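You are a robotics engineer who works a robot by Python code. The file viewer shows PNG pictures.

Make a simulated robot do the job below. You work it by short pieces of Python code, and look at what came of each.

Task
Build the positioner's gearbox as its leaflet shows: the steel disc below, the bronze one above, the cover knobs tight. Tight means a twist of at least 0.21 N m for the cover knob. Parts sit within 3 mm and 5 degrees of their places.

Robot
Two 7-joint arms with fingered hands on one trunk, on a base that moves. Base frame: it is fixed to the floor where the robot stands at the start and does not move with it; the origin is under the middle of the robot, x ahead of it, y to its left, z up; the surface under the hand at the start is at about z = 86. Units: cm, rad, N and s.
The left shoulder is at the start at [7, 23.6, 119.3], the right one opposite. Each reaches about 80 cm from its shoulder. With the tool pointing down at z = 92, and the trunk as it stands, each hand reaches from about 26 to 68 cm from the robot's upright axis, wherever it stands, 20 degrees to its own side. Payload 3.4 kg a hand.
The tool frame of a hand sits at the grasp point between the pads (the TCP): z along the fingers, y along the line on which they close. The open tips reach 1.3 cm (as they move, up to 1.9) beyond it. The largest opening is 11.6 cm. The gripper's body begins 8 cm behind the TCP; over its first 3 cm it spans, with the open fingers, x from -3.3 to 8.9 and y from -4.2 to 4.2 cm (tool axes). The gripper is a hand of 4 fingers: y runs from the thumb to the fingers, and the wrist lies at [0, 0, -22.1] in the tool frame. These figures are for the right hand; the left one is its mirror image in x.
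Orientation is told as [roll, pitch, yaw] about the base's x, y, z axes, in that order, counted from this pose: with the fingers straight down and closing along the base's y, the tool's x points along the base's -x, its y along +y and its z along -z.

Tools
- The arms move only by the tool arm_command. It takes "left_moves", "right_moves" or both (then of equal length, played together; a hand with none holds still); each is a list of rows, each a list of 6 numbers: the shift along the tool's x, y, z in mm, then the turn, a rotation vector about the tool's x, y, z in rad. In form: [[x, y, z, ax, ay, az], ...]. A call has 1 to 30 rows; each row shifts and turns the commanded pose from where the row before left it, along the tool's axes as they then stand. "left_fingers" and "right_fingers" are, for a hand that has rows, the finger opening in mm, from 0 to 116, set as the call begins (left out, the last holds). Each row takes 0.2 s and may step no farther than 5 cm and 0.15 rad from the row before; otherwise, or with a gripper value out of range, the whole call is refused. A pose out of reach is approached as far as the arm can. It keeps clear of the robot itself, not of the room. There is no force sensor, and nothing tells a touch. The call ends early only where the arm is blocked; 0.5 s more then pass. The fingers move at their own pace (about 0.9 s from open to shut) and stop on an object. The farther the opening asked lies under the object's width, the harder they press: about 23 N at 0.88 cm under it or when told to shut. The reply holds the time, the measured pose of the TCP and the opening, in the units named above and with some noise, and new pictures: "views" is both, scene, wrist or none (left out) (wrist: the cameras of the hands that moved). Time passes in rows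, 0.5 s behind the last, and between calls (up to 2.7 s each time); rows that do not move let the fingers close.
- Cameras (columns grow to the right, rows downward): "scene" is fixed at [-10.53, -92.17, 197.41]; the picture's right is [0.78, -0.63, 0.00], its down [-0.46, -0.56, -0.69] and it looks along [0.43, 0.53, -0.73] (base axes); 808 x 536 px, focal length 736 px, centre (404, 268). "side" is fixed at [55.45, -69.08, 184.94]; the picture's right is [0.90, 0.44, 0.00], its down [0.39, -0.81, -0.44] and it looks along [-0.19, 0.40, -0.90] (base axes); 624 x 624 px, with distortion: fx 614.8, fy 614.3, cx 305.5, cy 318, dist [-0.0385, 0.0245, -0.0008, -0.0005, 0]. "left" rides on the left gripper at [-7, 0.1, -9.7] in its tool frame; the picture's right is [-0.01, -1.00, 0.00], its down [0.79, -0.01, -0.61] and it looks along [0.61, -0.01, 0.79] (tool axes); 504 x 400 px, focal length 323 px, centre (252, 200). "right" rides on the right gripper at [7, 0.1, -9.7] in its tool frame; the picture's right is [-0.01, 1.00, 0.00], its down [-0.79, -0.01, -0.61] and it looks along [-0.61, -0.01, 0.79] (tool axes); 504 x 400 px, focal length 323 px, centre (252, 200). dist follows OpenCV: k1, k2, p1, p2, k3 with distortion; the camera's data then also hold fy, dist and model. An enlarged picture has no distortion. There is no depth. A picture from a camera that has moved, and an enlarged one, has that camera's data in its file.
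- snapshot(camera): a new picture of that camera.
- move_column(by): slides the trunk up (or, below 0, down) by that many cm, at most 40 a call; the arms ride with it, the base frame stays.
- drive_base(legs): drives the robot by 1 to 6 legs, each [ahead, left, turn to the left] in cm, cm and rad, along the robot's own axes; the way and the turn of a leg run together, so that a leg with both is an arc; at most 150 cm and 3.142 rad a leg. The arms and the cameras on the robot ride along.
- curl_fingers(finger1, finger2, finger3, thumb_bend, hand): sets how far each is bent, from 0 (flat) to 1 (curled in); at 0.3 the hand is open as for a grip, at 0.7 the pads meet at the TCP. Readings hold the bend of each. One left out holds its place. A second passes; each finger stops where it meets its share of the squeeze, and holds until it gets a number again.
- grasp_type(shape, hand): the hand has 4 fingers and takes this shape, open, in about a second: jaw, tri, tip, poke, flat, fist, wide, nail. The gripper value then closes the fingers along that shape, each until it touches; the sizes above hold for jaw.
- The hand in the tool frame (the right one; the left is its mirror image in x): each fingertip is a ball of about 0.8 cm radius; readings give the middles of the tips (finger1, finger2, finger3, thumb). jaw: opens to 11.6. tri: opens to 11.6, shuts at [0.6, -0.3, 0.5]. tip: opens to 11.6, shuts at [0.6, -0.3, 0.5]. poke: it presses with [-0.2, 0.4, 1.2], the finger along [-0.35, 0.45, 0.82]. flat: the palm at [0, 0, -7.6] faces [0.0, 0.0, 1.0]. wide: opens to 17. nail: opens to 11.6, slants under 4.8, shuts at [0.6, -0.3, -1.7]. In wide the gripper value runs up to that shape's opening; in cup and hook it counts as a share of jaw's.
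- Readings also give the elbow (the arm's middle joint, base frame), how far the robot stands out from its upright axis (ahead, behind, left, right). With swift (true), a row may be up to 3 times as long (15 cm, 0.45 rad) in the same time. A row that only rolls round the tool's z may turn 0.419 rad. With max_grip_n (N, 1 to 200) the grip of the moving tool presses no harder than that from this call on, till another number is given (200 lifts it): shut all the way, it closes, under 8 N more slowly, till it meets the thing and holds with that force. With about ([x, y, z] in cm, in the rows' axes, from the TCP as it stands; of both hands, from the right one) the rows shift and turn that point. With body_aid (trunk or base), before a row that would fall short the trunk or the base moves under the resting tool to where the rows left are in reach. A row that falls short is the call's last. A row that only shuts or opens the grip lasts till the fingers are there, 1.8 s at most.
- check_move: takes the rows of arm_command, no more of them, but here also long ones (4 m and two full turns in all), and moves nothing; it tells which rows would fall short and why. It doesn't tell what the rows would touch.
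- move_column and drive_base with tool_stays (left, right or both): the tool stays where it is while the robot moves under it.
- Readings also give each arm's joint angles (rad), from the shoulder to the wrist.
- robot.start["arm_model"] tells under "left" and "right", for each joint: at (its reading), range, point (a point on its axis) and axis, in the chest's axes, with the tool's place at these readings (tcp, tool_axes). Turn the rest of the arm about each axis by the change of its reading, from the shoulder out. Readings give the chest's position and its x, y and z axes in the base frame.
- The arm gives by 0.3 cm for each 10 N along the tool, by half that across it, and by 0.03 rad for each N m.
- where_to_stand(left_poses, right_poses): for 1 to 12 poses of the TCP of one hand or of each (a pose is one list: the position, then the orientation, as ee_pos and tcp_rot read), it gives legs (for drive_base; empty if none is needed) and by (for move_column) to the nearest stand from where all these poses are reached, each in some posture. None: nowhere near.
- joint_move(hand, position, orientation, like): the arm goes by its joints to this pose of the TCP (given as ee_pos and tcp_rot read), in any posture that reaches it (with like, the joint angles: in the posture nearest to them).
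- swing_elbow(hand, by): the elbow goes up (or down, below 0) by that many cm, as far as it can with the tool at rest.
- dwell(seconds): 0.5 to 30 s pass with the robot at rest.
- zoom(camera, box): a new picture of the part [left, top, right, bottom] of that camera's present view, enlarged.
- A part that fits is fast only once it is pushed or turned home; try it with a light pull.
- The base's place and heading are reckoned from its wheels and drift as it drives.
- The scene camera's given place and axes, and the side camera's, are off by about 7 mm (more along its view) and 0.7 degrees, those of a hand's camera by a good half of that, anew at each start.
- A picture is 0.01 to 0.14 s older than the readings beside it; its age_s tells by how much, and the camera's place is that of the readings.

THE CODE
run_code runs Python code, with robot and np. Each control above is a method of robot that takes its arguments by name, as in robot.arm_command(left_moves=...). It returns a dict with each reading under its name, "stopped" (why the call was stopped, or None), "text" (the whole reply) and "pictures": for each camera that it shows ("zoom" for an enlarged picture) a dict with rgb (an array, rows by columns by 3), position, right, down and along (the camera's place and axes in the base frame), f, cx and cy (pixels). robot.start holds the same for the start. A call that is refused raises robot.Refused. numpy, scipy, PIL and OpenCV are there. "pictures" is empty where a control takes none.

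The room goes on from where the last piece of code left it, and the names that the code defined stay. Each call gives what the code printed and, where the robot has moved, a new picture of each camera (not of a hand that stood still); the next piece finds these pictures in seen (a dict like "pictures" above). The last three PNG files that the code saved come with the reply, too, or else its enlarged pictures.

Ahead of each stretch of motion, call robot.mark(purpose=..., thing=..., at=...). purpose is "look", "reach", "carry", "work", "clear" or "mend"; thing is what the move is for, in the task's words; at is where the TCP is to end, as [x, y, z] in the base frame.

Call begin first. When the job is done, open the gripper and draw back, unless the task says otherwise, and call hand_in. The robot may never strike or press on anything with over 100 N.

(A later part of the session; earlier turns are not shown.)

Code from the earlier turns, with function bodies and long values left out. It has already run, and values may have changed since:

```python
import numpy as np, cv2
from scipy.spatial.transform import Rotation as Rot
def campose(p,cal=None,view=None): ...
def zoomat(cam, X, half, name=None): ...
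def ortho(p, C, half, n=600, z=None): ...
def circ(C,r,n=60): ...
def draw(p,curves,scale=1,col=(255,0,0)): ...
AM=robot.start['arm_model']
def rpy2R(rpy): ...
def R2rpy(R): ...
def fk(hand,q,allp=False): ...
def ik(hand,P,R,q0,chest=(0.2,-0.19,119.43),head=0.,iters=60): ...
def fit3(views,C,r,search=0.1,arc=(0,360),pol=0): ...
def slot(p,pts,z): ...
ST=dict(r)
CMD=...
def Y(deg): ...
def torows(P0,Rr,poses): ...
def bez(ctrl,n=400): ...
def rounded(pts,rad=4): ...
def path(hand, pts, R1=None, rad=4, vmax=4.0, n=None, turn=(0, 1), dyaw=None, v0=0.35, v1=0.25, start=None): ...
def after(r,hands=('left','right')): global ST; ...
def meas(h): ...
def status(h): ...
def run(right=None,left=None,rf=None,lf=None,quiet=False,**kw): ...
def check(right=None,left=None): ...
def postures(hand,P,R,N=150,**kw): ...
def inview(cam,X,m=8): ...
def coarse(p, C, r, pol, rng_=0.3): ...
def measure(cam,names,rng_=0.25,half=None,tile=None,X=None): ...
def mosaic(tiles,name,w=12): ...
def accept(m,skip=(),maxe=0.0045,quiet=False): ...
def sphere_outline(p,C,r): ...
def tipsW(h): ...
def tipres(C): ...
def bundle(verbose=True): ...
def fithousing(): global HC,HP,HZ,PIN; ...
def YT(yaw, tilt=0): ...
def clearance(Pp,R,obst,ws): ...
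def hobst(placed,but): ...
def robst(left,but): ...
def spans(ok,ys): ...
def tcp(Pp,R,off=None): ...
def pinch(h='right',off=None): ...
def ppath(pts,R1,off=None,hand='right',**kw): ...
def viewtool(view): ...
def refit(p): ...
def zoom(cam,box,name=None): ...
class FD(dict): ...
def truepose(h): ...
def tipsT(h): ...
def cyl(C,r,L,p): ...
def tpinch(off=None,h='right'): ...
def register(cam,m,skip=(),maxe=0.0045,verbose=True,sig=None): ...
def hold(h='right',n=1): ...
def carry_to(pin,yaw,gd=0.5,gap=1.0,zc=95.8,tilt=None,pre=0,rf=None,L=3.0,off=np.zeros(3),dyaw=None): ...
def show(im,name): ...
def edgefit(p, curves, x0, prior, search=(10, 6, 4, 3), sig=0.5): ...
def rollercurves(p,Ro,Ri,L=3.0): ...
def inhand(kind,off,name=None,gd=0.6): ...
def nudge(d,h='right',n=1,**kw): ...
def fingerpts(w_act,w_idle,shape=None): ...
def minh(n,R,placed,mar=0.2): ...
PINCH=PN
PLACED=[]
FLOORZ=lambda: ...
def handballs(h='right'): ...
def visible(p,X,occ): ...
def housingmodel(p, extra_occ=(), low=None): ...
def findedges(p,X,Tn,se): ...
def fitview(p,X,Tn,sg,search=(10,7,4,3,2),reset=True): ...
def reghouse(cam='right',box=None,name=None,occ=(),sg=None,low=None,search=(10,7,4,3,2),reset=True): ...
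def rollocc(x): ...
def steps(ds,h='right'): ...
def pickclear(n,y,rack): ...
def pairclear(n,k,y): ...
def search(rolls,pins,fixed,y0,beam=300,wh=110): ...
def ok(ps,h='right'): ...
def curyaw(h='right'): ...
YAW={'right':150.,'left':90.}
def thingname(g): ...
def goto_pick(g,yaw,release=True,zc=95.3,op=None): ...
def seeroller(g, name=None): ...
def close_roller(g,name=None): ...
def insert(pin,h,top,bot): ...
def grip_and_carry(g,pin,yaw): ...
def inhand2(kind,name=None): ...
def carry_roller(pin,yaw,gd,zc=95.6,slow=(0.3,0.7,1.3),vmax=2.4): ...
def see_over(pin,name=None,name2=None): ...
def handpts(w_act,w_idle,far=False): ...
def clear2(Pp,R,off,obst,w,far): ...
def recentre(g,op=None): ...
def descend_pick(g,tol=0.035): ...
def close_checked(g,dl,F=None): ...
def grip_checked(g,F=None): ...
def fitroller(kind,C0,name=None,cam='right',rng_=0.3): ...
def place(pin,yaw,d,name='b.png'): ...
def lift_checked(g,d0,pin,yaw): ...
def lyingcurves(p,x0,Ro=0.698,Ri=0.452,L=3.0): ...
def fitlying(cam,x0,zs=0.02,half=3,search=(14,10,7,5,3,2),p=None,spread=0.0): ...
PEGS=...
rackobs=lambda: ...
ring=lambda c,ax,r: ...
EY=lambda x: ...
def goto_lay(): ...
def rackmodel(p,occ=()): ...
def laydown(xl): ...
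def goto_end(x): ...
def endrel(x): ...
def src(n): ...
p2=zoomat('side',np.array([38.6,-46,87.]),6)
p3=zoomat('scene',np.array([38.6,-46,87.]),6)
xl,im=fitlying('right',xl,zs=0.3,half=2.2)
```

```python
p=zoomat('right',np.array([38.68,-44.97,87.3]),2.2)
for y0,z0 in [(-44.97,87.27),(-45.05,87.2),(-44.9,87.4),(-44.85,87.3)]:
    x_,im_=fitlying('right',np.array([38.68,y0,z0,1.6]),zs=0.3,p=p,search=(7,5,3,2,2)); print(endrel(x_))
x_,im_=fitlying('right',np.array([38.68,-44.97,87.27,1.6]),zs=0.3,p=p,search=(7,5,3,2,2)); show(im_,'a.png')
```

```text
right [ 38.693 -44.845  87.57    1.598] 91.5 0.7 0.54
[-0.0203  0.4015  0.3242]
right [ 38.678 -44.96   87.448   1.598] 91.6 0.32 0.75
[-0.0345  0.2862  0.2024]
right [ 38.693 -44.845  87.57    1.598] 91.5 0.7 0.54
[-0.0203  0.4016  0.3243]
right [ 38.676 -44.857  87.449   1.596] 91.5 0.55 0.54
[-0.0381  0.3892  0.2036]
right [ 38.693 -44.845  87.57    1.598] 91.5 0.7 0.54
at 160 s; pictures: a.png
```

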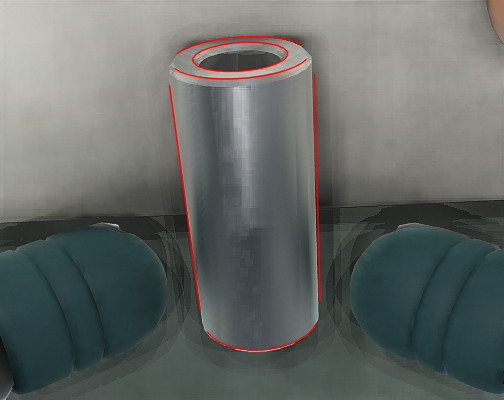

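```python
def fitlying2(x0,half=2.2,zs=0.3,cam='right'):
    p=zoomat(cam,x0[:3],half); f=lyingcurves(p,x0); best=None
    ax=np.array([np.cos(x0[3]),np.sin(x0[3]),0,0])
    for a in (-0.12,0,0.12):
        for dz in (-0.15,0,0.15):
            res=edgefit(p,f,x0+a*ax+[0,0,dz,0],np.array([.5,.5,zs,.3]),search=(7,5,3,2,2))
            if best is None or res[2]-0.2*res[1]>best[2]-0.2*best[1]: best=res
    x,e,inl=best; print(cam,x.round(3),round(np.degrees(x[3]),1),round(e,2),round(inl,2)); return x,draw(p,f(x),1)
nudge([-0.02,0.07,0.2],n=1)
xl,im=fitlying2(np.array([38.678,-44.96,87.448,1.598])); show(im,'a.png'); print(endrel(xl), tpinch())
```

```text
right t 160.8 pos [ 38.66 -47.89  85.83] rpy [-0.004, 0.001, -1.585] err [-0.06 -0.    0.07] [0.001 0.004 0.003] w 2.1 stop None
   tips [[1.94, 1.87, -1.67], [-1.89, 1.96, -1.65], [-1.92, -1.8, -1.69], [1.95, -1.95, -1.81]] q [0.855, 1.559, -1.194, 1.756, -1.642, 1.241, -2.918] chest [0.34, -0.24, 119.33]
right [ 38.698 -44.853  87.387   1.598] 91.5 0.23 0.76
[ 0.0298  0.1888 -0.104 ] [ 38.6941 -45.9914  87.5812]
at 161 s; pictures: scene, right, side, a.png
```

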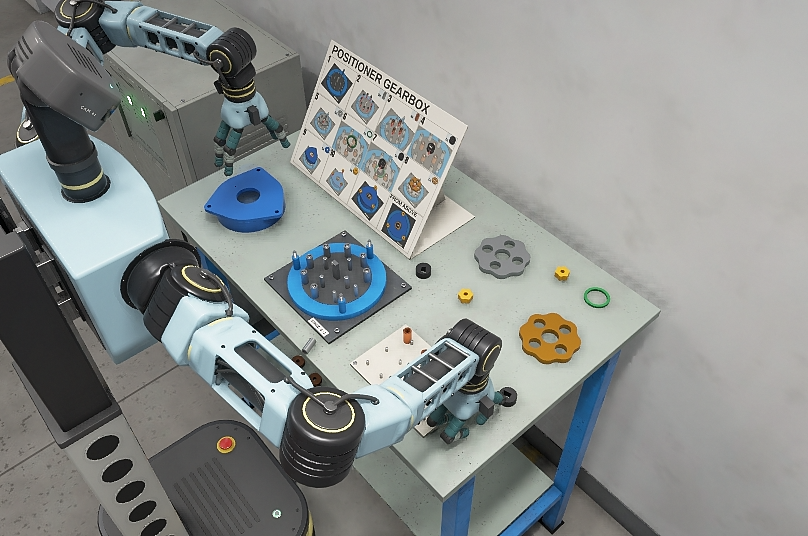

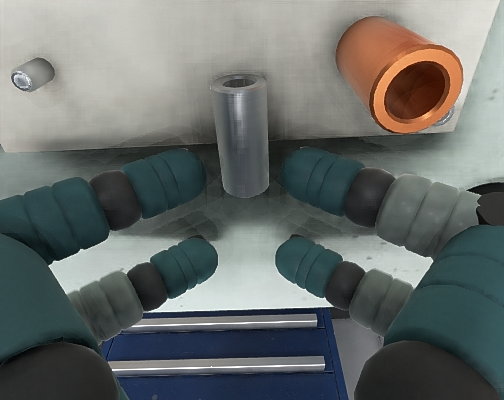

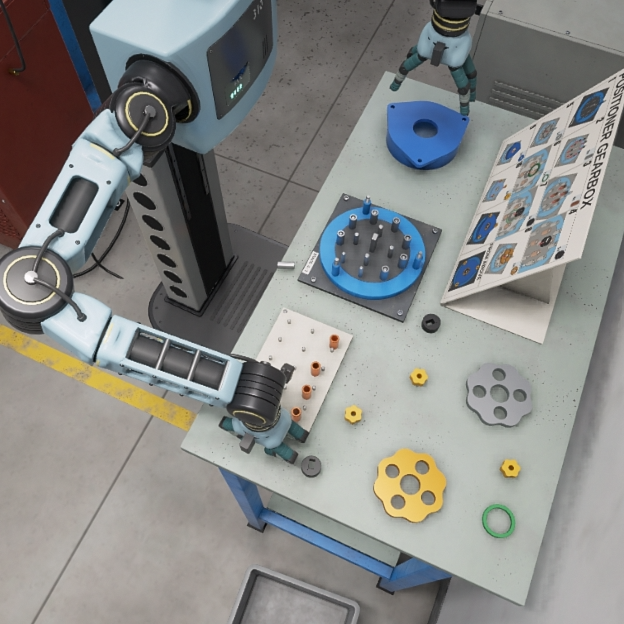

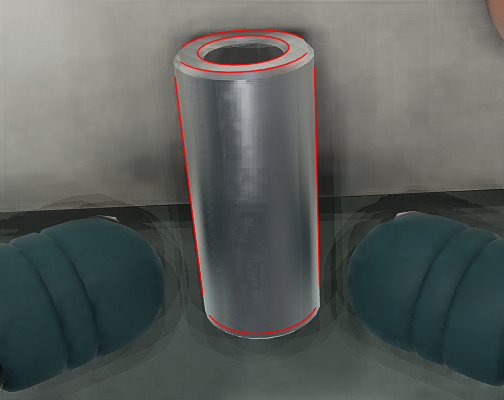

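```python
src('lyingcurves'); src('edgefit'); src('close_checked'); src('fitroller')
p=zoomat('right',xl[:3],2.2); f=lyingcurves(p,xl); cs=f(xl); print([np.shape(c) if not isinstance(c,tuple) else [np.shape(k) for k in c] for c in cs])
```

```text
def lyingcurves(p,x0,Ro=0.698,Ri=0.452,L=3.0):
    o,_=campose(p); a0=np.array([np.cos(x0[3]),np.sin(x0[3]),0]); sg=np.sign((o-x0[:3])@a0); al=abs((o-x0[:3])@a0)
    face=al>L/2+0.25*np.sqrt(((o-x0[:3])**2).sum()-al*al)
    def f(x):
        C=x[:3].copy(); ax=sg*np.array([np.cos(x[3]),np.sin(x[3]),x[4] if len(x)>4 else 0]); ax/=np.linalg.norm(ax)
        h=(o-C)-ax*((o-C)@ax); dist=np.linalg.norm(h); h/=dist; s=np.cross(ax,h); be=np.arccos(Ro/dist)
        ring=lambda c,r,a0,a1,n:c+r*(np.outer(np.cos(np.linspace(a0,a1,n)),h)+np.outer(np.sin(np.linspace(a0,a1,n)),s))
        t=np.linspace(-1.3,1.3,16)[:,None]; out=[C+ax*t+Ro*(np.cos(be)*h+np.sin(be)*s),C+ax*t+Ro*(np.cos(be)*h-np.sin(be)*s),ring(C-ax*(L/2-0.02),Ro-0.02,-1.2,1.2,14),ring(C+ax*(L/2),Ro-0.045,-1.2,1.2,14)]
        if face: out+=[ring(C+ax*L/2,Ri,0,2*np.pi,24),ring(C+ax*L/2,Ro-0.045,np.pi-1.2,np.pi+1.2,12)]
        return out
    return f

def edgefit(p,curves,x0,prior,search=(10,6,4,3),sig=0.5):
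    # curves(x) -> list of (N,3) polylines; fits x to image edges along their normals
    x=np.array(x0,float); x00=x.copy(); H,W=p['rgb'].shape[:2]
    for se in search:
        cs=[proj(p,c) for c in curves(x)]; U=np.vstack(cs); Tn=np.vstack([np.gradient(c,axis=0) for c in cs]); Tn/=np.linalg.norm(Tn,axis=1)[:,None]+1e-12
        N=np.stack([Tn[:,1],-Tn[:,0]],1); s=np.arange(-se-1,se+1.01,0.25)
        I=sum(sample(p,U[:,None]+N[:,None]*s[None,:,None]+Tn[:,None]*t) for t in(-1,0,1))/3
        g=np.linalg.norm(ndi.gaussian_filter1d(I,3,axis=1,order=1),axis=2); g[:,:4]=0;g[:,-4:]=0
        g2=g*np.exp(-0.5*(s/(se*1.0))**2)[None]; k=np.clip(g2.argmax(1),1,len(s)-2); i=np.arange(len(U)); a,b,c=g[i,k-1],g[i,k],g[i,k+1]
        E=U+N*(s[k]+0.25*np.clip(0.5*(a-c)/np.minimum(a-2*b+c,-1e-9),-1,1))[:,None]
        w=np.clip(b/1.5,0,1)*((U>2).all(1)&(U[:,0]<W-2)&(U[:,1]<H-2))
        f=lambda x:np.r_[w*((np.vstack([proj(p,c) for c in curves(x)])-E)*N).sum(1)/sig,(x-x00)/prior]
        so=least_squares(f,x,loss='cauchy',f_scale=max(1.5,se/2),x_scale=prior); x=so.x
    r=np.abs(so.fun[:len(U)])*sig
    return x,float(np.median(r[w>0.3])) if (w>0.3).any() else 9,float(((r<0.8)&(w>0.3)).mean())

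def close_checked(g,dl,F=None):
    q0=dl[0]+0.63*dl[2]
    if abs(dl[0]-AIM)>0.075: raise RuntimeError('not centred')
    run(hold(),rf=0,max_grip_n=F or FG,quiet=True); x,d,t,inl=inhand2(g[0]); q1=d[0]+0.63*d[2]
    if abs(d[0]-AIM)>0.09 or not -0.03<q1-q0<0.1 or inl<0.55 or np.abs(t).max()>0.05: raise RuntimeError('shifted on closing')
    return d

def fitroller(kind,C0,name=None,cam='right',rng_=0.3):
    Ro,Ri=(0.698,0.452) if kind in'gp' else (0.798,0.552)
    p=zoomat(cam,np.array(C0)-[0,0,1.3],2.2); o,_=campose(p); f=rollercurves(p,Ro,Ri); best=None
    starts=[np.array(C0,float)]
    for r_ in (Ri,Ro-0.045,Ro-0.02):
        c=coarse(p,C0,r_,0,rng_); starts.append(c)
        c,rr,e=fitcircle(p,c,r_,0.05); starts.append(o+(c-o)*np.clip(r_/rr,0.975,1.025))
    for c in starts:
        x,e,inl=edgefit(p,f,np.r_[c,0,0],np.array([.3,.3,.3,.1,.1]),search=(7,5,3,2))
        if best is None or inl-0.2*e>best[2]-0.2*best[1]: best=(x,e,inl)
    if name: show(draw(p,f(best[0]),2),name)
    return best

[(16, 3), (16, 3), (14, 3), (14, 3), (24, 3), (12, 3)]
at 161 s; pictures: 642_zoom.png
```

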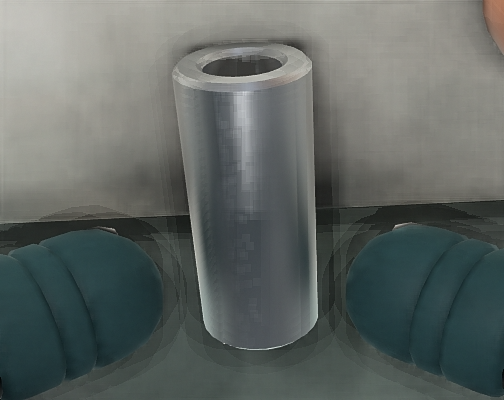

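```python
for dz in(-0.1,0,0.1):
    x_,e,inl=edgefit(p,lambda x:f(x)[:2],xl+[0,0,dz,0],np.array([.5,.01,.3,.3]),search=(5,3,2,2)); print(x_.round(3),e,inl,endrel(x_))
for dy in(-0.1,-0.05,0,0.05):
    x_,e,inl=edgefit(p,f,xl+[0,dy,0,0],np.array([.5,.5,.3,.3]),search=(3,2,2)); print(x_.round(3),round(e,2),round(inl,2),endrel(x_))
```

```text
[ 38.697 -44.853  87.366   1.599] 0.08363179790794463 1.0 [ 0.0298  0.1888 -0.125 ]
[ 38.697 -44.853  87.366   1.599] 0.08468143372545069 1.0 [ 0.0298  0.1888 -0.1249]
[ 38.697 -44.853  87.366   1.599] 0.08566990441732537 1.0 [ 0.0298  0.1888 -0.1248]
[ 38.701 -44.932  87.384   1.599] 0.28 0.74 [ 0.0329  0.1101 -0.1076]
[ 38.701 -44.931  87.385   1.598] 0.28 0.75 [ 0.0329  0.111  -0.1064]
[ 38.698 -44.853  87.383   1.598] 0.27 0.74 [ 0.0306  0.189  -0.1082]
[ 38.698 -44.815  87.39    1.598] 0.5 0.57 [ 0.0293  0.2265 -0.1009]
at 161 s; pictures: none, as the robot has not moved
```

```python
def lyingz(x0,half=2.2):
    p=zoomat('right',x0[:3],half); f=lyingcurves(p,x0)
    x,e,inl=edgefit(p,f,x0,np.array([.5,.5,.3,.3]),search=(10,7,5,3,2))
    x,e,inl=edgefit(p,lambda x:f(x)[:2],x,np.array([.5,.01,.3,.3]),search=(5,3,2,2))
    print(x.round(3),round(e,2),round(inl,2),'endrel',endrel(x).round(3)); return x,draw(p,f(x),1)
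nudge([0,0,-0.07],n=1)
xl,im=lyingz(np.array([38.697,-44.92,87.39,1.599])); show(im,'a.png')
if abs(endrel(xl)[2])<0.07:
    run(hold(),rf=0,max_grip_n=1.3); xl,im=lyingz(xl); show(im,'b.png')
```

```text
right t 161.3 pos [ 38.6  -47.92  85.74] rpy [-0.004, 0.001, -1.585] err [-0.12 -0.03  0.05] [0.001 0.004 0.003] w 2.1 stop None
   tips [[1.94, 1.87, -1.67], [-1.89, 1.96, -1.65], [-1.92, -1.8, -1.69], [1.95, -1.95, -1.81]] q [0.855, 1.559, -1.194, 1.754, -1.642, 1.239, -2.918] chest [0.34, -0.25, 119.33]
[ 38.638 -44.961  87.335   1.599] 0.06 1.0 endrel [ 0.03   0.112 -0.068]
right t 162.5 pos [ 38.6  -47.92  85.71] rpy [-0.004, 0.001, -1.585] err [-0.12 -0.03  0.02] [0.001 0.004 0.003] w 0.75 stop None
   tips [[1.92, 1.39, -1.71], [-1.83, 0.76, -1.82], [-1.95, -0.63, -1.8], [1.87, -1.42, -1.64]] q [0.853, 1.557, -1.194, 1.754, -1.642, 1.239, -2.918] chest [0.34, -0.25, 119.33]
[ 38.599 -44.953  87.326   1.579] 0.18 0.84 endrel [-0.028  0.12  -0.047]
at 163 s; pictures: scene, right, side, a.png, b.png
```

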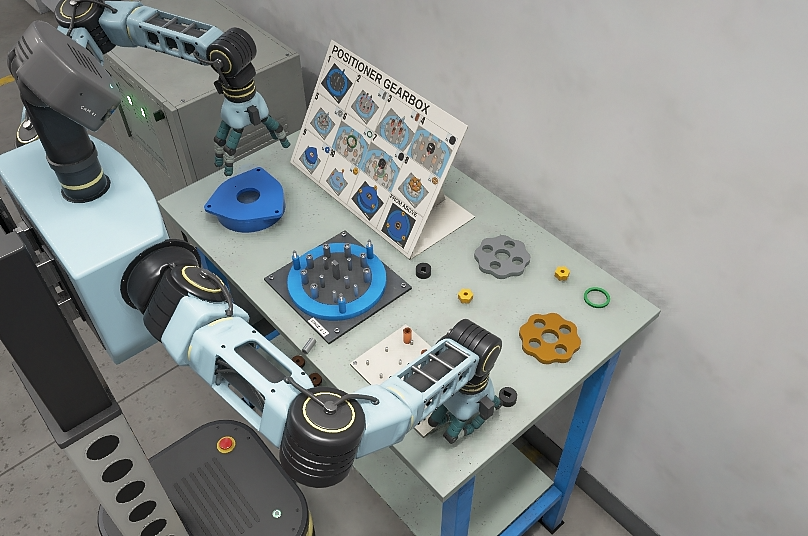

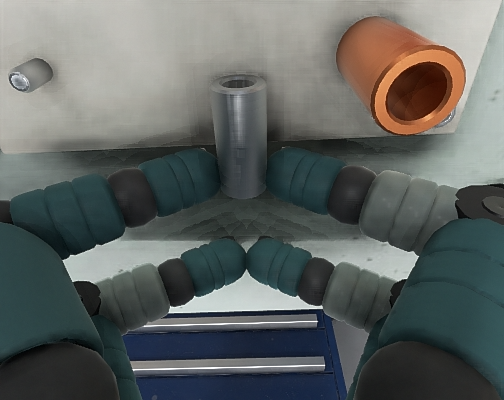

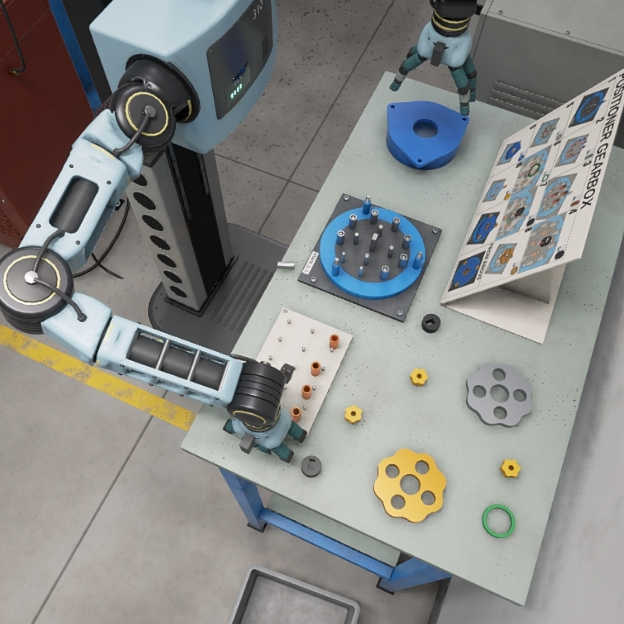

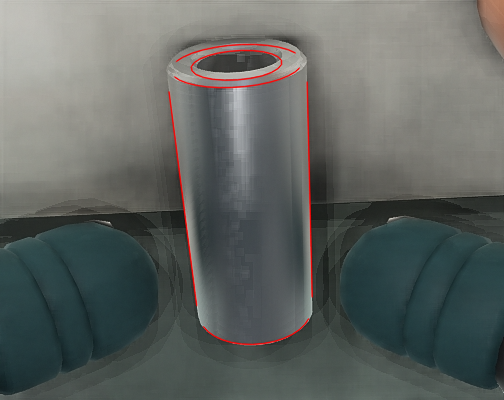

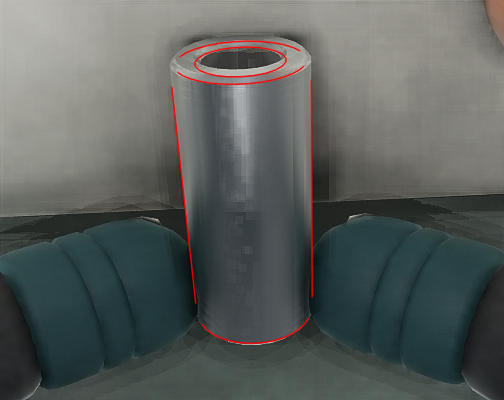

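```python
robot.mark(purpose='mend',thing='fallen grey roller',at=(CMD['right'][0]+[0,0.8,2.5]).tolist())
run(steps([[0,0,0.15],[0,0.02,0.35],[0,0.06,0.6],[0,0.12,0.85],[0,0.2,1.1],[0,0.3,1.35],[0,0.42,1.6],[0,0.56,1.85],[0,0.7,2.1],[0,0.8,2.3]]))
p=zoom('right',[150,40,350,260],'a.png'); print(ST['right_grip_width'])
```

```text
right t 164.9 pos [ 38.71 -47.14  88.01] rpy [-0.004, 0.001, -1.585] err [-0.01 -0.05  0.02] [0.001 0.004 0.003] w 0.72 stop None
   tips [[1.92, 1.39, -1.71], [-1.83, 0.76, -1.82], [-1.95, -0.63, -1.8], [1.88, -1.3, -1.75]] q [0.88, 1.581, -1.161, 1.805, -1.63, 1.297, -2.894] chest [0.33, -0.25, 119.33]
0.72
at 165 s; pictures: scene, right, side, a.png
```

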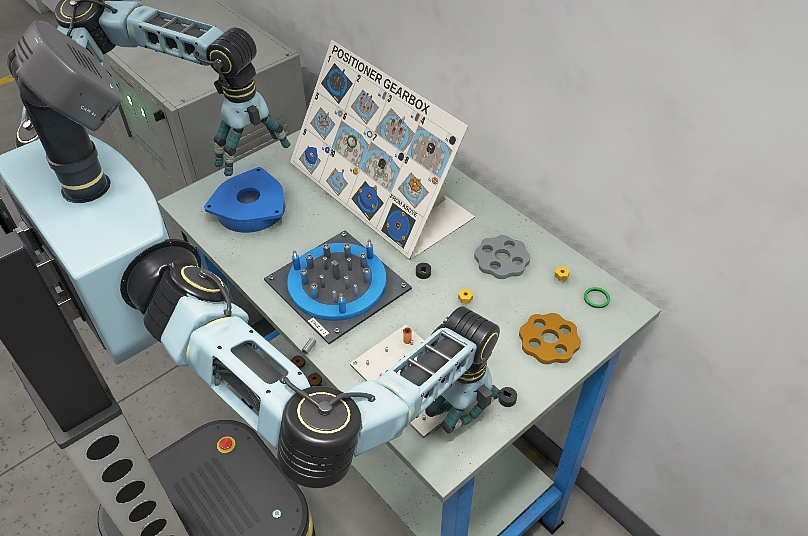

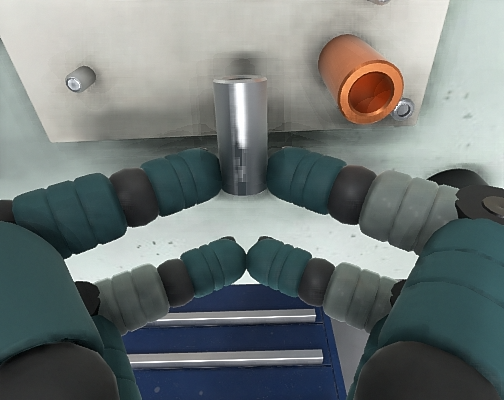

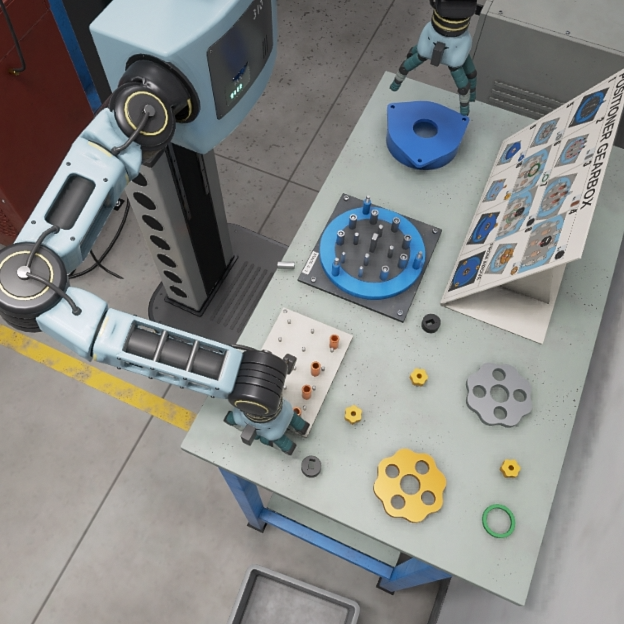

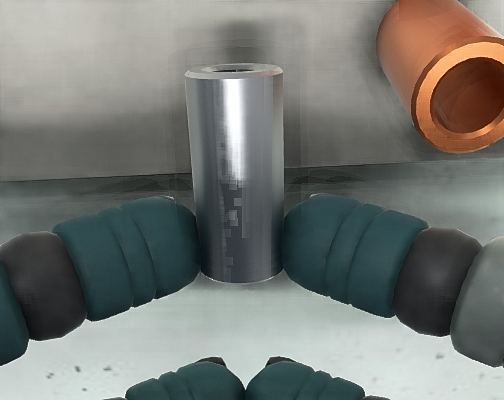

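```python
def heldcurves(p,x0,Ro=0.698,Ri=0.452,L=3.0):
    # x: point on the axis at the gripped end (3), heading, droop
    o,_=campose(p)
    def axis(x): return np.array([np.cos(x[3])*np.cos(x[4]),np.sin(x[3])*np.cos(x[4]),-np.sin(x[4])])
    a0=axis(x0); C0=x0[:3]+a0*L/2; al=(o-C0)@a0; sg=np.sign(al); face=abs(al)>L/2+0.2*np.sqrt(((o-C0)**2).sum()-al*al)
    def f(x):
        a=axis(x); C=x[:3]+a*L/2; ax=sg*a
        h=(o-C)-ax*((o-C)@ax); dist=np.linalg.norm(h); h/=dist; s=np.cross(ax,h); be=np.arccos(Ro/dist)
        ring=lambda c,r,a0,a1,n:c+r*(np.outer(np.cos(np.linspace(a0,a1,n)),h)+np.outer(np.sin(np.linspace(a0,a1,n)),s))
        t=np.linspace(-0.5,1.35,16)[:,None]; out=[C+a*t+Ro*(np.cos(be)*h+np.sin(be)*s),C+a*t+Ro*(np.cos(be)*h-np.sin(be)*s),ring(C-ax*(L/2-0.02),Ro-0.02,-1.2,1.2,14),ring(C+ax*(L/2),Ro-0.045,-1.2,1.2,14)]
        if face: out+=[ring(C+ax*L/2,Ri,0,2*np.pi,24),ring(C+ax*L/2,Ro-0.045,np.pi-1.2,np.pi+1.2,12)]
        return out
    return f,axis
def held(droops,gd=0.43,name='a.png'):
    P,R=truepose('right'); Pp=P+R@PINCH; hd=np.arctan2(R[1,0],R[0,0]); d0=np.radians(np.mean(droops))
    p=zoomat('right',Pp+1.1*np.array([np.cos(hd)*np.cos(d0),np.sin(hd)*np.cos(d0),-np.sin(d0)]),2.3); best=None
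    for dr in np.radians(droops):
        a=np.array([np.cos(hd)*np.cos(dr),np.sin(hd)*np.cos(dr),-np.sin(dr)]); n=np.cross(a,np.cross([0,0,1],a)); n/=np.linalg.norm(n); n*=np.sign(n@(np.array([np.cos(hd),np.sin(hd),1.])))
        for g in (gd-0.1,gd+0.05):
            x0=np.r_[Pp-a*g-0.1*n,hd,dr]; f,axis=heldcurves(p,x0)
            x,e,inl=edgefit(p,f,x0,np.array([.3,.3,.3,.1,.2]),search=(10,7,5,3,2))
            if best is None or inl-0.2*e>best[2]-0.2*best[1]: best=(x,e,inl,f,axis)
    x,e,inl,f,axis=best; a=axis(x); d=Pp-x[:3]; s=np.cross([0,0,1],a); s/=np.linalg.norm(s); n=np.cross(a,s)
    print('t',ST['clock'],'droop',round(np.degrees(x[4]),1),'head',round(np.degrees(x[3]),1),'gd',round(d@a,3),'above',round(d@n,3),'side',round(d@s,3),'fit',round(e,2),round(inl,2))
    show(draw(p,f(x),1),name); return x,a
xh,ah=held([3,8,14])
print(PEGS)
```

```text
t 164.9 droop 10.9 head 90.5 gd 0.4 above 0.157 side 0.002 fit 0.15 0.98
[array([ 33.2511, -27.9399,  87.7383]), array([ 33.3427, -31.6857,  87.7383]), array([ 33.4542, -35.4553,  87.7383]), array([ 33.5321, -39.223 ,  87.7383]), array([ 33.6295, -43.0032,  87.7383]), array([ 37.718 , -27.7849,  87.7383]), array([ 37.8   , -31.5272,  87.7383]), array([ 37.9178, -35.3286,  87.7383]), array([ 38.0341, -39.1083,  87.7383]), array([ 42.2362, -29.5465,  87.7383]), array([ 42.3579, -33.3419,  87.7383]), array([ 42.4594, -37.0809,  87.7383]), array([ 42.5588, -40.8836,  87.7383])]
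at 165 s; pictures: a.png
```

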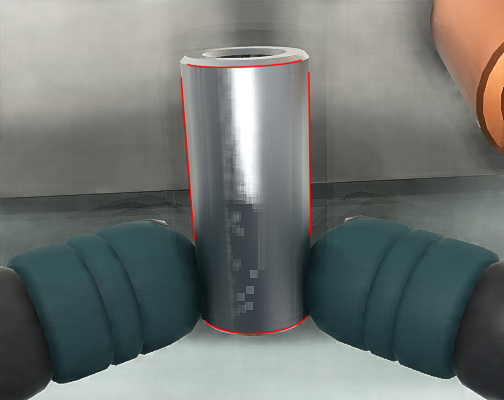

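```python
run(hold(n=2),rf=0,max_grip_n=1.0)
xh,ah=held([10,20,30,40,50,60])
```

```text
right t 165.3 pos [ 38.73 -47.15  88.01] rpy [-0.004, 0.001, -1.585] err [ 0.01 -0.06  0.02] [0.001 0.004 0.003] w 0.72 stop None
   tips [[1.92, 1.39, -1.71], [-1.83, 0.76, -1.82], [-1.95, -0.63, -1.8], [1.88, -1.3, -1.75]] q [0.88, 1.581, -1.161, 1.805, -1.63, 1.297, -2.894] chest [0.34, -0.25, 119.33]
t 165.3 droop 11.0 head 90.5 gd 0.4 above 0.155 side 0.002 fit 0.17 0.98
at 165 s; pictures: scene, side, a.png
```

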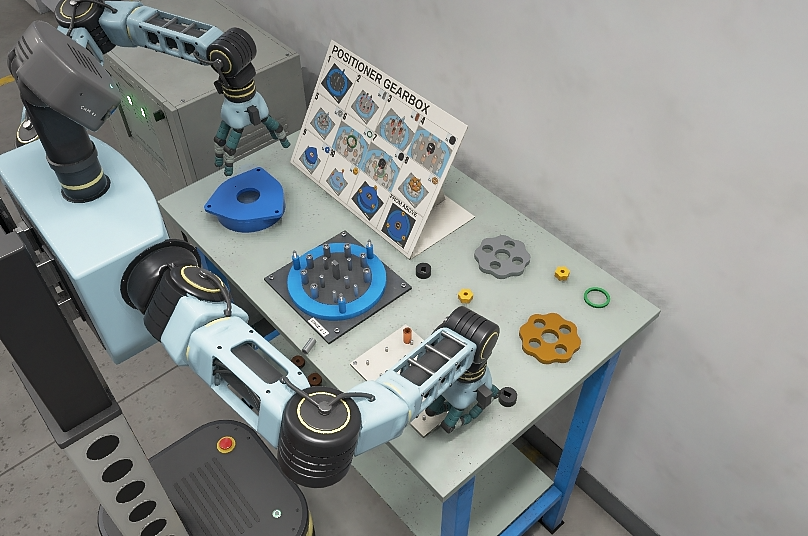

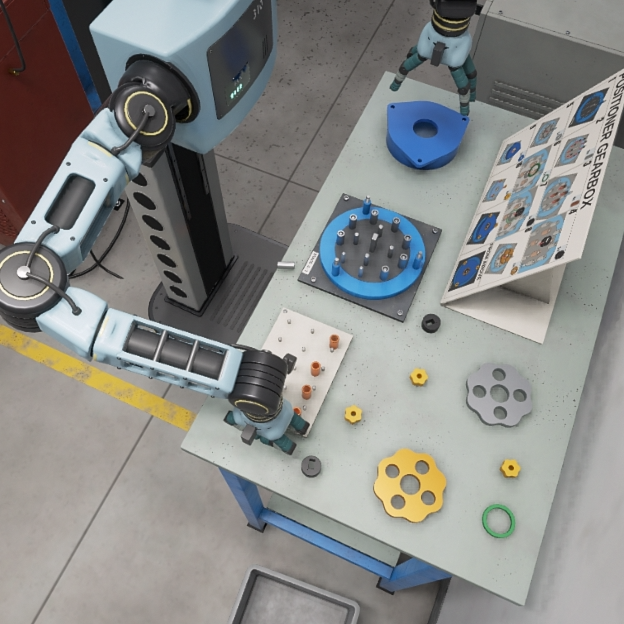

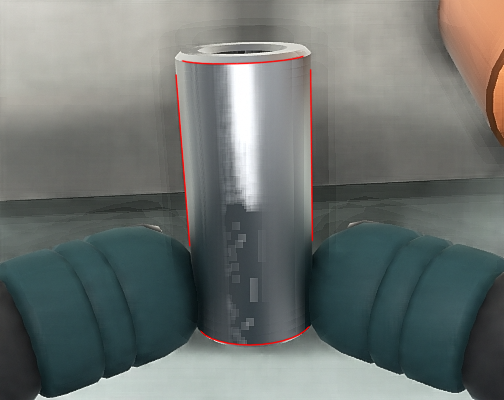

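```python
P,R=truepose('right'); Cc=P+R@np.array([7,0.1,-9.7])
ims=[]
def boxcurves(P,R,lo,hi):
    out=[]
    for i in range(3):
        j,k=[a for a in range(3) if a!=i]
        for a in(lo[j],hi[j]):
            for b in(lo[k],hi[k]):
                u=np.zeros((2,3)); u[:,i]=[lo[i],hi[i]]; u[:,j]=a; u[:,k]=b; out.append(P+u@R.T)
    return out
for cam,nm in(('side','a.png'),('scene','b.png')):
    p=zoomat(cam,Cc,6); show(draw(p,boxcurves(P,R,[5.1,-1.5,-11],[8.9,1.5,-8]),1),nm)
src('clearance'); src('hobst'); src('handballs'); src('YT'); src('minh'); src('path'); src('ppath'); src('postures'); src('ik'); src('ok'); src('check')
```

```text
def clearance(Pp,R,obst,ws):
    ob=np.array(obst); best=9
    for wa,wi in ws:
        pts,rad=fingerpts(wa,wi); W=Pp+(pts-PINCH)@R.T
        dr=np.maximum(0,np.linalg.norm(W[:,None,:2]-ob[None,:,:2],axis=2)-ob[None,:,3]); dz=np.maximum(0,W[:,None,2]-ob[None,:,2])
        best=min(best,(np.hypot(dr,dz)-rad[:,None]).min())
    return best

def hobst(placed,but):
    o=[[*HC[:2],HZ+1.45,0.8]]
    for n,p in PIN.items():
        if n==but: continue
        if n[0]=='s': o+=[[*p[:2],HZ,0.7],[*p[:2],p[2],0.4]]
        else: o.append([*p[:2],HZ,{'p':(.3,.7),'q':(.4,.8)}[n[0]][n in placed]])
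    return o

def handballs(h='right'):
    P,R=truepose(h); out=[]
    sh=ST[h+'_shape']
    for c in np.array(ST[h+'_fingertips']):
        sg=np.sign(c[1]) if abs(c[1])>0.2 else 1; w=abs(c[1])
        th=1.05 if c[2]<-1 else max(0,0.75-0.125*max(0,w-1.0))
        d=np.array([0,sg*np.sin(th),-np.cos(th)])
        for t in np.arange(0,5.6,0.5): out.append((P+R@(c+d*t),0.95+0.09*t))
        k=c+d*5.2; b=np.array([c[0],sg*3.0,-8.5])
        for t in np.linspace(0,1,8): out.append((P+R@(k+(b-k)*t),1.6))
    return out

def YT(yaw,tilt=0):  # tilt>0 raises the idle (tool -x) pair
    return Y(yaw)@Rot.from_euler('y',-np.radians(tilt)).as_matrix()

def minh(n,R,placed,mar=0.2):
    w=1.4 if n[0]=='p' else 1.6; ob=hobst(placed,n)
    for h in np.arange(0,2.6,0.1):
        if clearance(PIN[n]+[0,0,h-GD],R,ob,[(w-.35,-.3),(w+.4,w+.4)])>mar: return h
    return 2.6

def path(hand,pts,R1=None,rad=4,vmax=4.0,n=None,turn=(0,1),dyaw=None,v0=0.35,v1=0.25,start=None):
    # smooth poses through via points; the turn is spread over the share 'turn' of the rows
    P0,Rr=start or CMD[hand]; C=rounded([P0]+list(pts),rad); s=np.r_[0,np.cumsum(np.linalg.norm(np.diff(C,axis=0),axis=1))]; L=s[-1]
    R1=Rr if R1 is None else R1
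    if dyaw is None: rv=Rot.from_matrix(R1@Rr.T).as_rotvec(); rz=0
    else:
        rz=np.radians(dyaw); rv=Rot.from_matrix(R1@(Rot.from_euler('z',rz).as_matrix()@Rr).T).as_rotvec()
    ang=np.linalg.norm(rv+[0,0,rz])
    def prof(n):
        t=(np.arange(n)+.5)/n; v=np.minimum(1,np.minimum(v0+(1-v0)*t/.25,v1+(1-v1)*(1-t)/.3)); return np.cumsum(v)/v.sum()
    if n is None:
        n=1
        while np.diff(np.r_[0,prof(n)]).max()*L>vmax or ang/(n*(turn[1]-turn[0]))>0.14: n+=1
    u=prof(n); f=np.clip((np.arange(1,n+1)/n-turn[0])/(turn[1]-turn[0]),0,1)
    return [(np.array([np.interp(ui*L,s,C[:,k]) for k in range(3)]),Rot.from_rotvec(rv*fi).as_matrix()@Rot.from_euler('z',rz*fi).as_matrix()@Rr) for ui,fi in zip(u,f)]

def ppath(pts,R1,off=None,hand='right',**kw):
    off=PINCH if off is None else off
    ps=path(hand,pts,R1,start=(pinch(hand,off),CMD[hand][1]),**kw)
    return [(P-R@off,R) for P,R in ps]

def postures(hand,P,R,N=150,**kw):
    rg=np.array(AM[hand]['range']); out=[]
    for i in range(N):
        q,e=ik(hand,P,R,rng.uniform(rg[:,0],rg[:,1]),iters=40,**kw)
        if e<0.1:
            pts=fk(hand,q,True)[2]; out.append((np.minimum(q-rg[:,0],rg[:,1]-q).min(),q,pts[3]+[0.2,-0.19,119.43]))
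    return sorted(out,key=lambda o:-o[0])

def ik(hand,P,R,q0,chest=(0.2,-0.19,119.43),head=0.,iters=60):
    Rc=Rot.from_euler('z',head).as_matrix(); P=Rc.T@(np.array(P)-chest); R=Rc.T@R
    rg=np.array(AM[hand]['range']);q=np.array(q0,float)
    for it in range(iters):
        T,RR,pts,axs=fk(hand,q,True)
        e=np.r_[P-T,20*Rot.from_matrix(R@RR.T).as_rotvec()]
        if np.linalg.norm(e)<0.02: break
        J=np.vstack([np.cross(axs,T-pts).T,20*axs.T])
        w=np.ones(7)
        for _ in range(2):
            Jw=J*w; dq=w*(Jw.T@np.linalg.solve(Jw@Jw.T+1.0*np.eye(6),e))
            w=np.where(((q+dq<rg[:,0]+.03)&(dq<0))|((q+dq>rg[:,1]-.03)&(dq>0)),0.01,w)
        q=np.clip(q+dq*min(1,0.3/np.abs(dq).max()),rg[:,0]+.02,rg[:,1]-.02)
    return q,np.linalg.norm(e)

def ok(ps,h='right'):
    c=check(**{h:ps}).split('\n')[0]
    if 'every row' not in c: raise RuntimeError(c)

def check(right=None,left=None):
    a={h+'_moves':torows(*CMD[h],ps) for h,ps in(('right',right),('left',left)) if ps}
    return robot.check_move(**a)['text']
at 165 s; pictures: a.png, b.png
```

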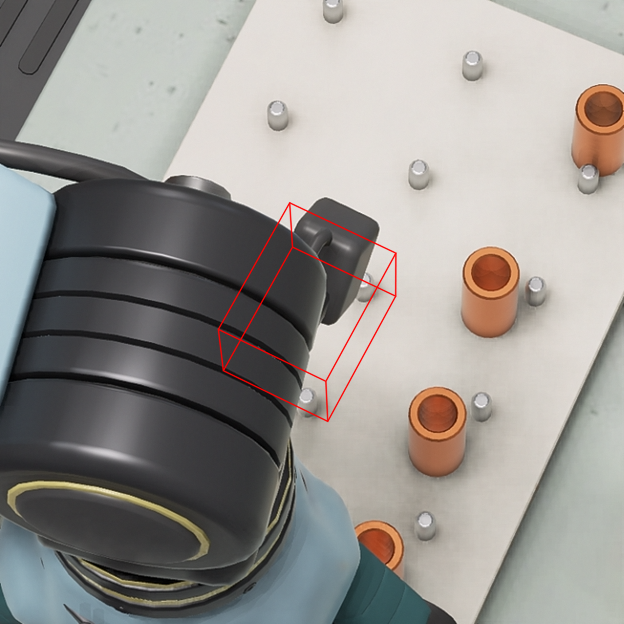

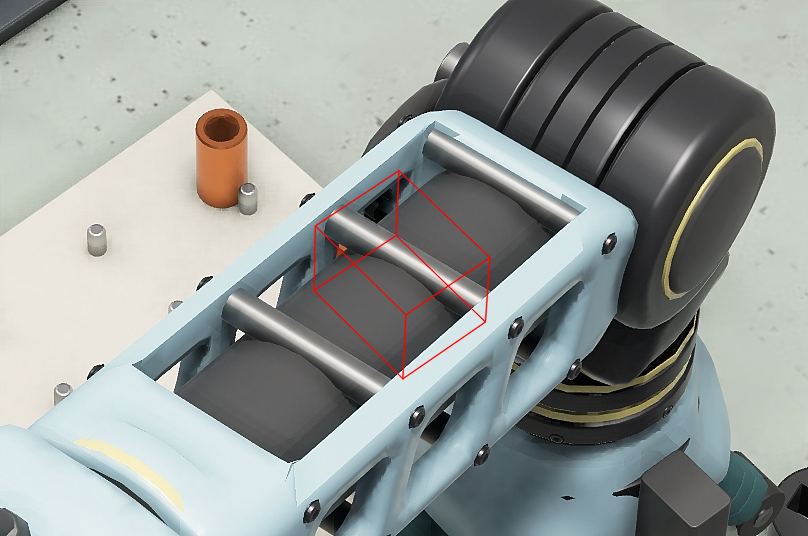

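```python
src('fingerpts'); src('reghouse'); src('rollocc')
print(PIN['p6'],PIN['p7'],PIN['s2'])
for pin in('p7','p6'):
  for tilt in (77,55):
    for az in range(10,130,10):
        R=YT(az,tilt); ob=hobst(PLACED,pin)
        cl=[clearance(PIN[pin]+[0,0,h-0.4],R,ob,[(1.05,-.3),(1.8,1.8)]) for h in(1.2,1.6,2.0)]
        cam=PIN[pin]+[0,0,1.2]+R@(np.array([9.3,0,-10.5])-PINCH)
        print(pin,tilt,az,np.round(cl,2),cam.round(1))
```

```text
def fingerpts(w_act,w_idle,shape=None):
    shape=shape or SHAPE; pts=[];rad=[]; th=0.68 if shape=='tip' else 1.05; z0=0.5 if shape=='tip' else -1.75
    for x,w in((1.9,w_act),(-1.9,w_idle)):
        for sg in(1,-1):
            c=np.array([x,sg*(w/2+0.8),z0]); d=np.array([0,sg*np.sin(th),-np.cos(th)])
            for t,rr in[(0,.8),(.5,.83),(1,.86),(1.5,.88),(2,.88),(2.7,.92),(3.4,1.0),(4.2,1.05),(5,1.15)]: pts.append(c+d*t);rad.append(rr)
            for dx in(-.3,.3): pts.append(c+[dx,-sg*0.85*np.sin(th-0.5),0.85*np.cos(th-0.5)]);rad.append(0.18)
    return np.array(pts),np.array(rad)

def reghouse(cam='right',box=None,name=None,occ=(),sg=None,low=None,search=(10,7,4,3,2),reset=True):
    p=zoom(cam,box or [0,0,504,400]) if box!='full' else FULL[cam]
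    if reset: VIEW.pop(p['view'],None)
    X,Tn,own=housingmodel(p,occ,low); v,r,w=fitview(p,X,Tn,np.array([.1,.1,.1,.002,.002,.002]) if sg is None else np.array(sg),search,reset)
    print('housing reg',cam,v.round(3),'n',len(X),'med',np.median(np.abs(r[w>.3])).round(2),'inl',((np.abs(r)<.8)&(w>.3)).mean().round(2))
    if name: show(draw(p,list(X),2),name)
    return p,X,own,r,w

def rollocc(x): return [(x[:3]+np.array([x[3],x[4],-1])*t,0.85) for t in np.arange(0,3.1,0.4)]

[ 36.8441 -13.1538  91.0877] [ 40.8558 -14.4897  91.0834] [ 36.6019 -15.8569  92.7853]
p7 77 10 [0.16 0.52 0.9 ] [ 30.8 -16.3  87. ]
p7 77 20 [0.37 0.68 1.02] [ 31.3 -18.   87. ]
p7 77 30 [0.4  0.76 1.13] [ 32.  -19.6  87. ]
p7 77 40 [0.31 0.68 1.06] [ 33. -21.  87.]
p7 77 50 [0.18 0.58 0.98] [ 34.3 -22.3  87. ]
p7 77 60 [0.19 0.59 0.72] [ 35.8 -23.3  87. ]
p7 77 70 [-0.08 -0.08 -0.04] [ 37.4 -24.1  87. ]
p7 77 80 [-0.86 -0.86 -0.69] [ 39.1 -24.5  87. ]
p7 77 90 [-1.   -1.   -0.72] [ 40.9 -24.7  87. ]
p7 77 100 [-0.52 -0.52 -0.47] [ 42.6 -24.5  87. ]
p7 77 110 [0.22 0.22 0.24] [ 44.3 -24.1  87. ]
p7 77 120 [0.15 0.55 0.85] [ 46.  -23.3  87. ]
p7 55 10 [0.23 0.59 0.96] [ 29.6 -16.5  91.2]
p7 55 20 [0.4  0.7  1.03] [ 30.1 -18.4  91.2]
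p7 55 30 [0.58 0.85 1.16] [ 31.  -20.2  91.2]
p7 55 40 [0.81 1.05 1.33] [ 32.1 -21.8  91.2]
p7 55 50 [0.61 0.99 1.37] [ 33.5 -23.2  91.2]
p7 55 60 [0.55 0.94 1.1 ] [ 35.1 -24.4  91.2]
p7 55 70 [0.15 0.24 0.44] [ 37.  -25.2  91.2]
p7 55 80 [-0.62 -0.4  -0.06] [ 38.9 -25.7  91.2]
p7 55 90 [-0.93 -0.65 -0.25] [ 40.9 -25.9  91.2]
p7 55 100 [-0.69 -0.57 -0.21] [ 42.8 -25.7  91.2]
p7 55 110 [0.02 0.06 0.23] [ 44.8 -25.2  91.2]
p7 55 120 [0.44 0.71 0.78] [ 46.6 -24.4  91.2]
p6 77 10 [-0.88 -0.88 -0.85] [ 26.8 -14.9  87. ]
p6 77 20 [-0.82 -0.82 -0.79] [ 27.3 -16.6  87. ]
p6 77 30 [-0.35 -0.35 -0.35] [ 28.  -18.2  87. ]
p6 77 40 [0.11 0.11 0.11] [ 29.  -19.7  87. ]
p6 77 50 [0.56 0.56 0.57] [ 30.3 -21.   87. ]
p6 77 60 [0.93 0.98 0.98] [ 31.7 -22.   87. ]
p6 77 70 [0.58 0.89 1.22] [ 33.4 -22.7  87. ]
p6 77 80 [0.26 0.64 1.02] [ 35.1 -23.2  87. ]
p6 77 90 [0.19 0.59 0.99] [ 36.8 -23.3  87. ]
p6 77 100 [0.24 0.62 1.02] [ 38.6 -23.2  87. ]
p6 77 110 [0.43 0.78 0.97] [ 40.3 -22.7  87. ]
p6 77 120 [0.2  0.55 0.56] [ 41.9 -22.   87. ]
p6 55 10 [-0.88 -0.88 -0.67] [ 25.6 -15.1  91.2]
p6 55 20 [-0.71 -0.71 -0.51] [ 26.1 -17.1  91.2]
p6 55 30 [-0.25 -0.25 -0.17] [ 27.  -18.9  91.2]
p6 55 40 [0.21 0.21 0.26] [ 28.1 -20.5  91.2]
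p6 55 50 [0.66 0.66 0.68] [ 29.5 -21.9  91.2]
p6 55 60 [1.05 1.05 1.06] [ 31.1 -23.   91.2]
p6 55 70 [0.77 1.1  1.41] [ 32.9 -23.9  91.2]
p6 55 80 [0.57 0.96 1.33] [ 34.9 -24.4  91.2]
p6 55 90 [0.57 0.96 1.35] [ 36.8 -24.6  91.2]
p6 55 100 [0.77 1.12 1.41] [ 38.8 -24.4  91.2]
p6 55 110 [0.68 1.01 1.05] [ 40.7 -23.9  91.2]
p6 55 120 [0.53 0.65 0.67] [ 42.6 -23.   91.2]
at 165 s; pictures: none, as the robot has not moved
```

```python
def tiltpath(pts,yaw0,yaw1,t0,t1,n,ty=(0,1),tt=(0,1),rad=3,off=None,hand='right',start=None,v0=0.35,v1=0.25):
    off=PINCH if off is None else off
    a=pinch(hand,off) if start is None else start
    C=[P for P,R in path(hand,pts,None,rad=rad,n=n,start=(a,np.eye(3)),v0=v0,v1=v1)]
    u=np.arange(1,n+1)/n; fy=np.clip((u-ty[0])/(ty[1]-ty[0]),0,1); ft=np.clip((u-tt[0])/(tt[1]-tt[0]),0,1)
    out=[]
    for c,y,t in zip(C,fy,ft):
        R=YT(yaw0+(yaw1-yaw0)*y,t0+(t1-t0)*t); out.append((c-R@off,R))
    return out
def simq(ps,h='right',every=3):
    q=np.array(ST[h+'_joints'] if h+'_joints' in ST else ST[h+'_joint_angles']); 
    for i,(P,R) in enumerate(ps):
        q,e=ik(h,P,R,q,chest=CHEST,head=HEAD)
        if i%every==0 or i==len(ps)-1:
            pts=fk(h,q,True)[2]; Rc=Rot.from_euler('z',HEAD).as_matrix(); print(i,q.round(2),round(e,2),'elbow',(Rc@pts[3]+CHEST).round(0),'wrist',(Rc@pts[5]+CHEST).round(0))
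CHEST=np.array([0.3,-0.2,119.35]); HEAD=0.
print([k for k in ST if k.startswith('right')]); print(AM['right']['range'], YAW)
a=pinch(); b=PIN['p7']+[0,0,0.8+2.6]
ps=tiltpath([[a[0],a[1]+1,97],[b[0]-0.5,b[1]-0.5,98.5],b],269,45,0,77,38,ty=(0.1,0.88),tt=(0.5,0.92),rad=[4,3])
simq(ps)
print(check(ps[1::2]))
```

```text
['right_ee_pos', 'right_tcp_rot', 'right_grip_width', 'right_shape', 'right_bend', 'right_fingertips', 'right_joint angles', 'right_elbow', "right joints allow a turn about the tool's z of"]
[[-1.15192, 2.96706], [-0.40143, 2.56563], [-2.56563, 2.56563], [0.03491, 2.51327], [-2.86234, 2.86234], [-2.00713, 2.00713], [-3.00197, 3.00197]] {'right': 269, 'left': 90.0}
Traceback (most recent call last):
  File "code96", line 20, in <module>
    simq(ps)
    ~~~~^^^^
  File "code96", line 11, in simq
    q=np.array(ST[h+'_joints'] if h+'_joints' in ST else ST[h+'_joint_angles']);
                                                         ~~^^^^^^^^^^^^^^^^^^^
KeyError: 'right_joint_angles'
at 165 s; pictures: none, as the robot has not moved
```

```python
def simq(ps,h='right',every=3,q=None):
    q=np.array(ST[h+'_joint angles']) if q is None else q
    for i,(P,R) in enumerate(ps):
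        q,e=ik(h,P,R,q,chest=CHEST,head=HEAD)
        if i%every==0 or i==len(ps)-1:
            pts=fk(h,q,True)[2]; Rc=Rot.from_euler('z',HEAD).as_matrix(); print(i,q.round(2),round(e,2),'elbow',(Rc@pts[3]+CHEST).round(0),'wrist',(Rc@pts[5]+CHEST).round(0))
    return q
simq(ps)
print(check(ps[1::2])); print(ST['right_elbow'])
```

```text
0 [ 0.88  1.58 -1.16  1.8  -1.63  1.3  -2.89] 0.0 elbow [ 10. -51. 119.] wrist [ 39. -47. 111.]
3 [ 0.91  1.6  -1.13  1.83 -1.61  1.35 -2.86] 0.01 elbow [  9. -51. 119.] wrist [ 39. -47. 113.]
6 [ 0.94  1.64 -1.1   1.9  -1.58  1.41 -2.44] 0.0 elbow [  8. -51. 120.] wrist [ 38. -46. 115.]
9 [ 0.97  1.64 -1.06  2.   -1.57  1.47 -1.94] 0.0 elbow [  8. -51. 120.] wrist [ 37. -43. 117.]
12 [ 0.98  1.59 -1.05  2.1  -1.59  1.51 -1.39] 0.0 elbow [ 10. -51. 120.] wrist [ 37. -39. 118.]
15 [ 1.    1.49 -1.03  2.17 -1.63  1.57 -0.84] 0.0 elbow [ 12. -51. 118.] wrist [ 37. -34. 118.]
18 [ 1.02  1.35 -1.03  2.2  -1.66  1.64 -0.3 ] 0.0 elbow [ 15. -50. 116.] wrist [ 38. -30. 118.]
21 [ 1.03  1.2  -1.01  2.04 -1.46  1.69  0.09] 0.0 elbow [ 18. -48. 114.] wrist [ 42. -29. 118.]
24 [ 0.97  1.2  -0.97  1.99 -1.28  1.49  0.39] 0.0 elbow [ 18. -48. 114.] wrist [ 43. -31. 117.]
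27 [ 0.83  1.33 -0.93  2.11 -1.16  1.06  0.63] 0.0 elbow [ 15. -50. 115.] wrist [ 39. -32. 114.]
30 [ 0.67  1.5  -0.99  2.32 -1.26  0.45  0.9 ] 0.0 elbow [ 11. -51. 117.] wrist [ 33. -31. 111.]
33 [-0.36  1.3  -0.23  2.43 -2.83  0.18  2.23] 0.0 elbow [  7. -50. 111.] wrist [ 27. -28. 104.]
36 [-0.39  1.18 -0.26  2.36 -2.83  0.08  2.1 ] 0.01 elbow [  5. -49. 108.] wrist [ 27. -28. 101.]
37 [-0.38  1.17 -0.27  2.35 -2.83  0.07  2.09] 0.01 elbow [  5. -48. 108.] wrist [ 27. -28. 101.]
every row is in reach
right fingertips at the last pose, as now bent (base frame): [[39.9, -13.4, 94.5], [40.8, -13.3, 98.2], [41.9, -14.4, 98.2], [41.8, -15.3, 94.5]]
[9.22, -51.13, 118.84]
at 165 s; pictures: scene, side
```

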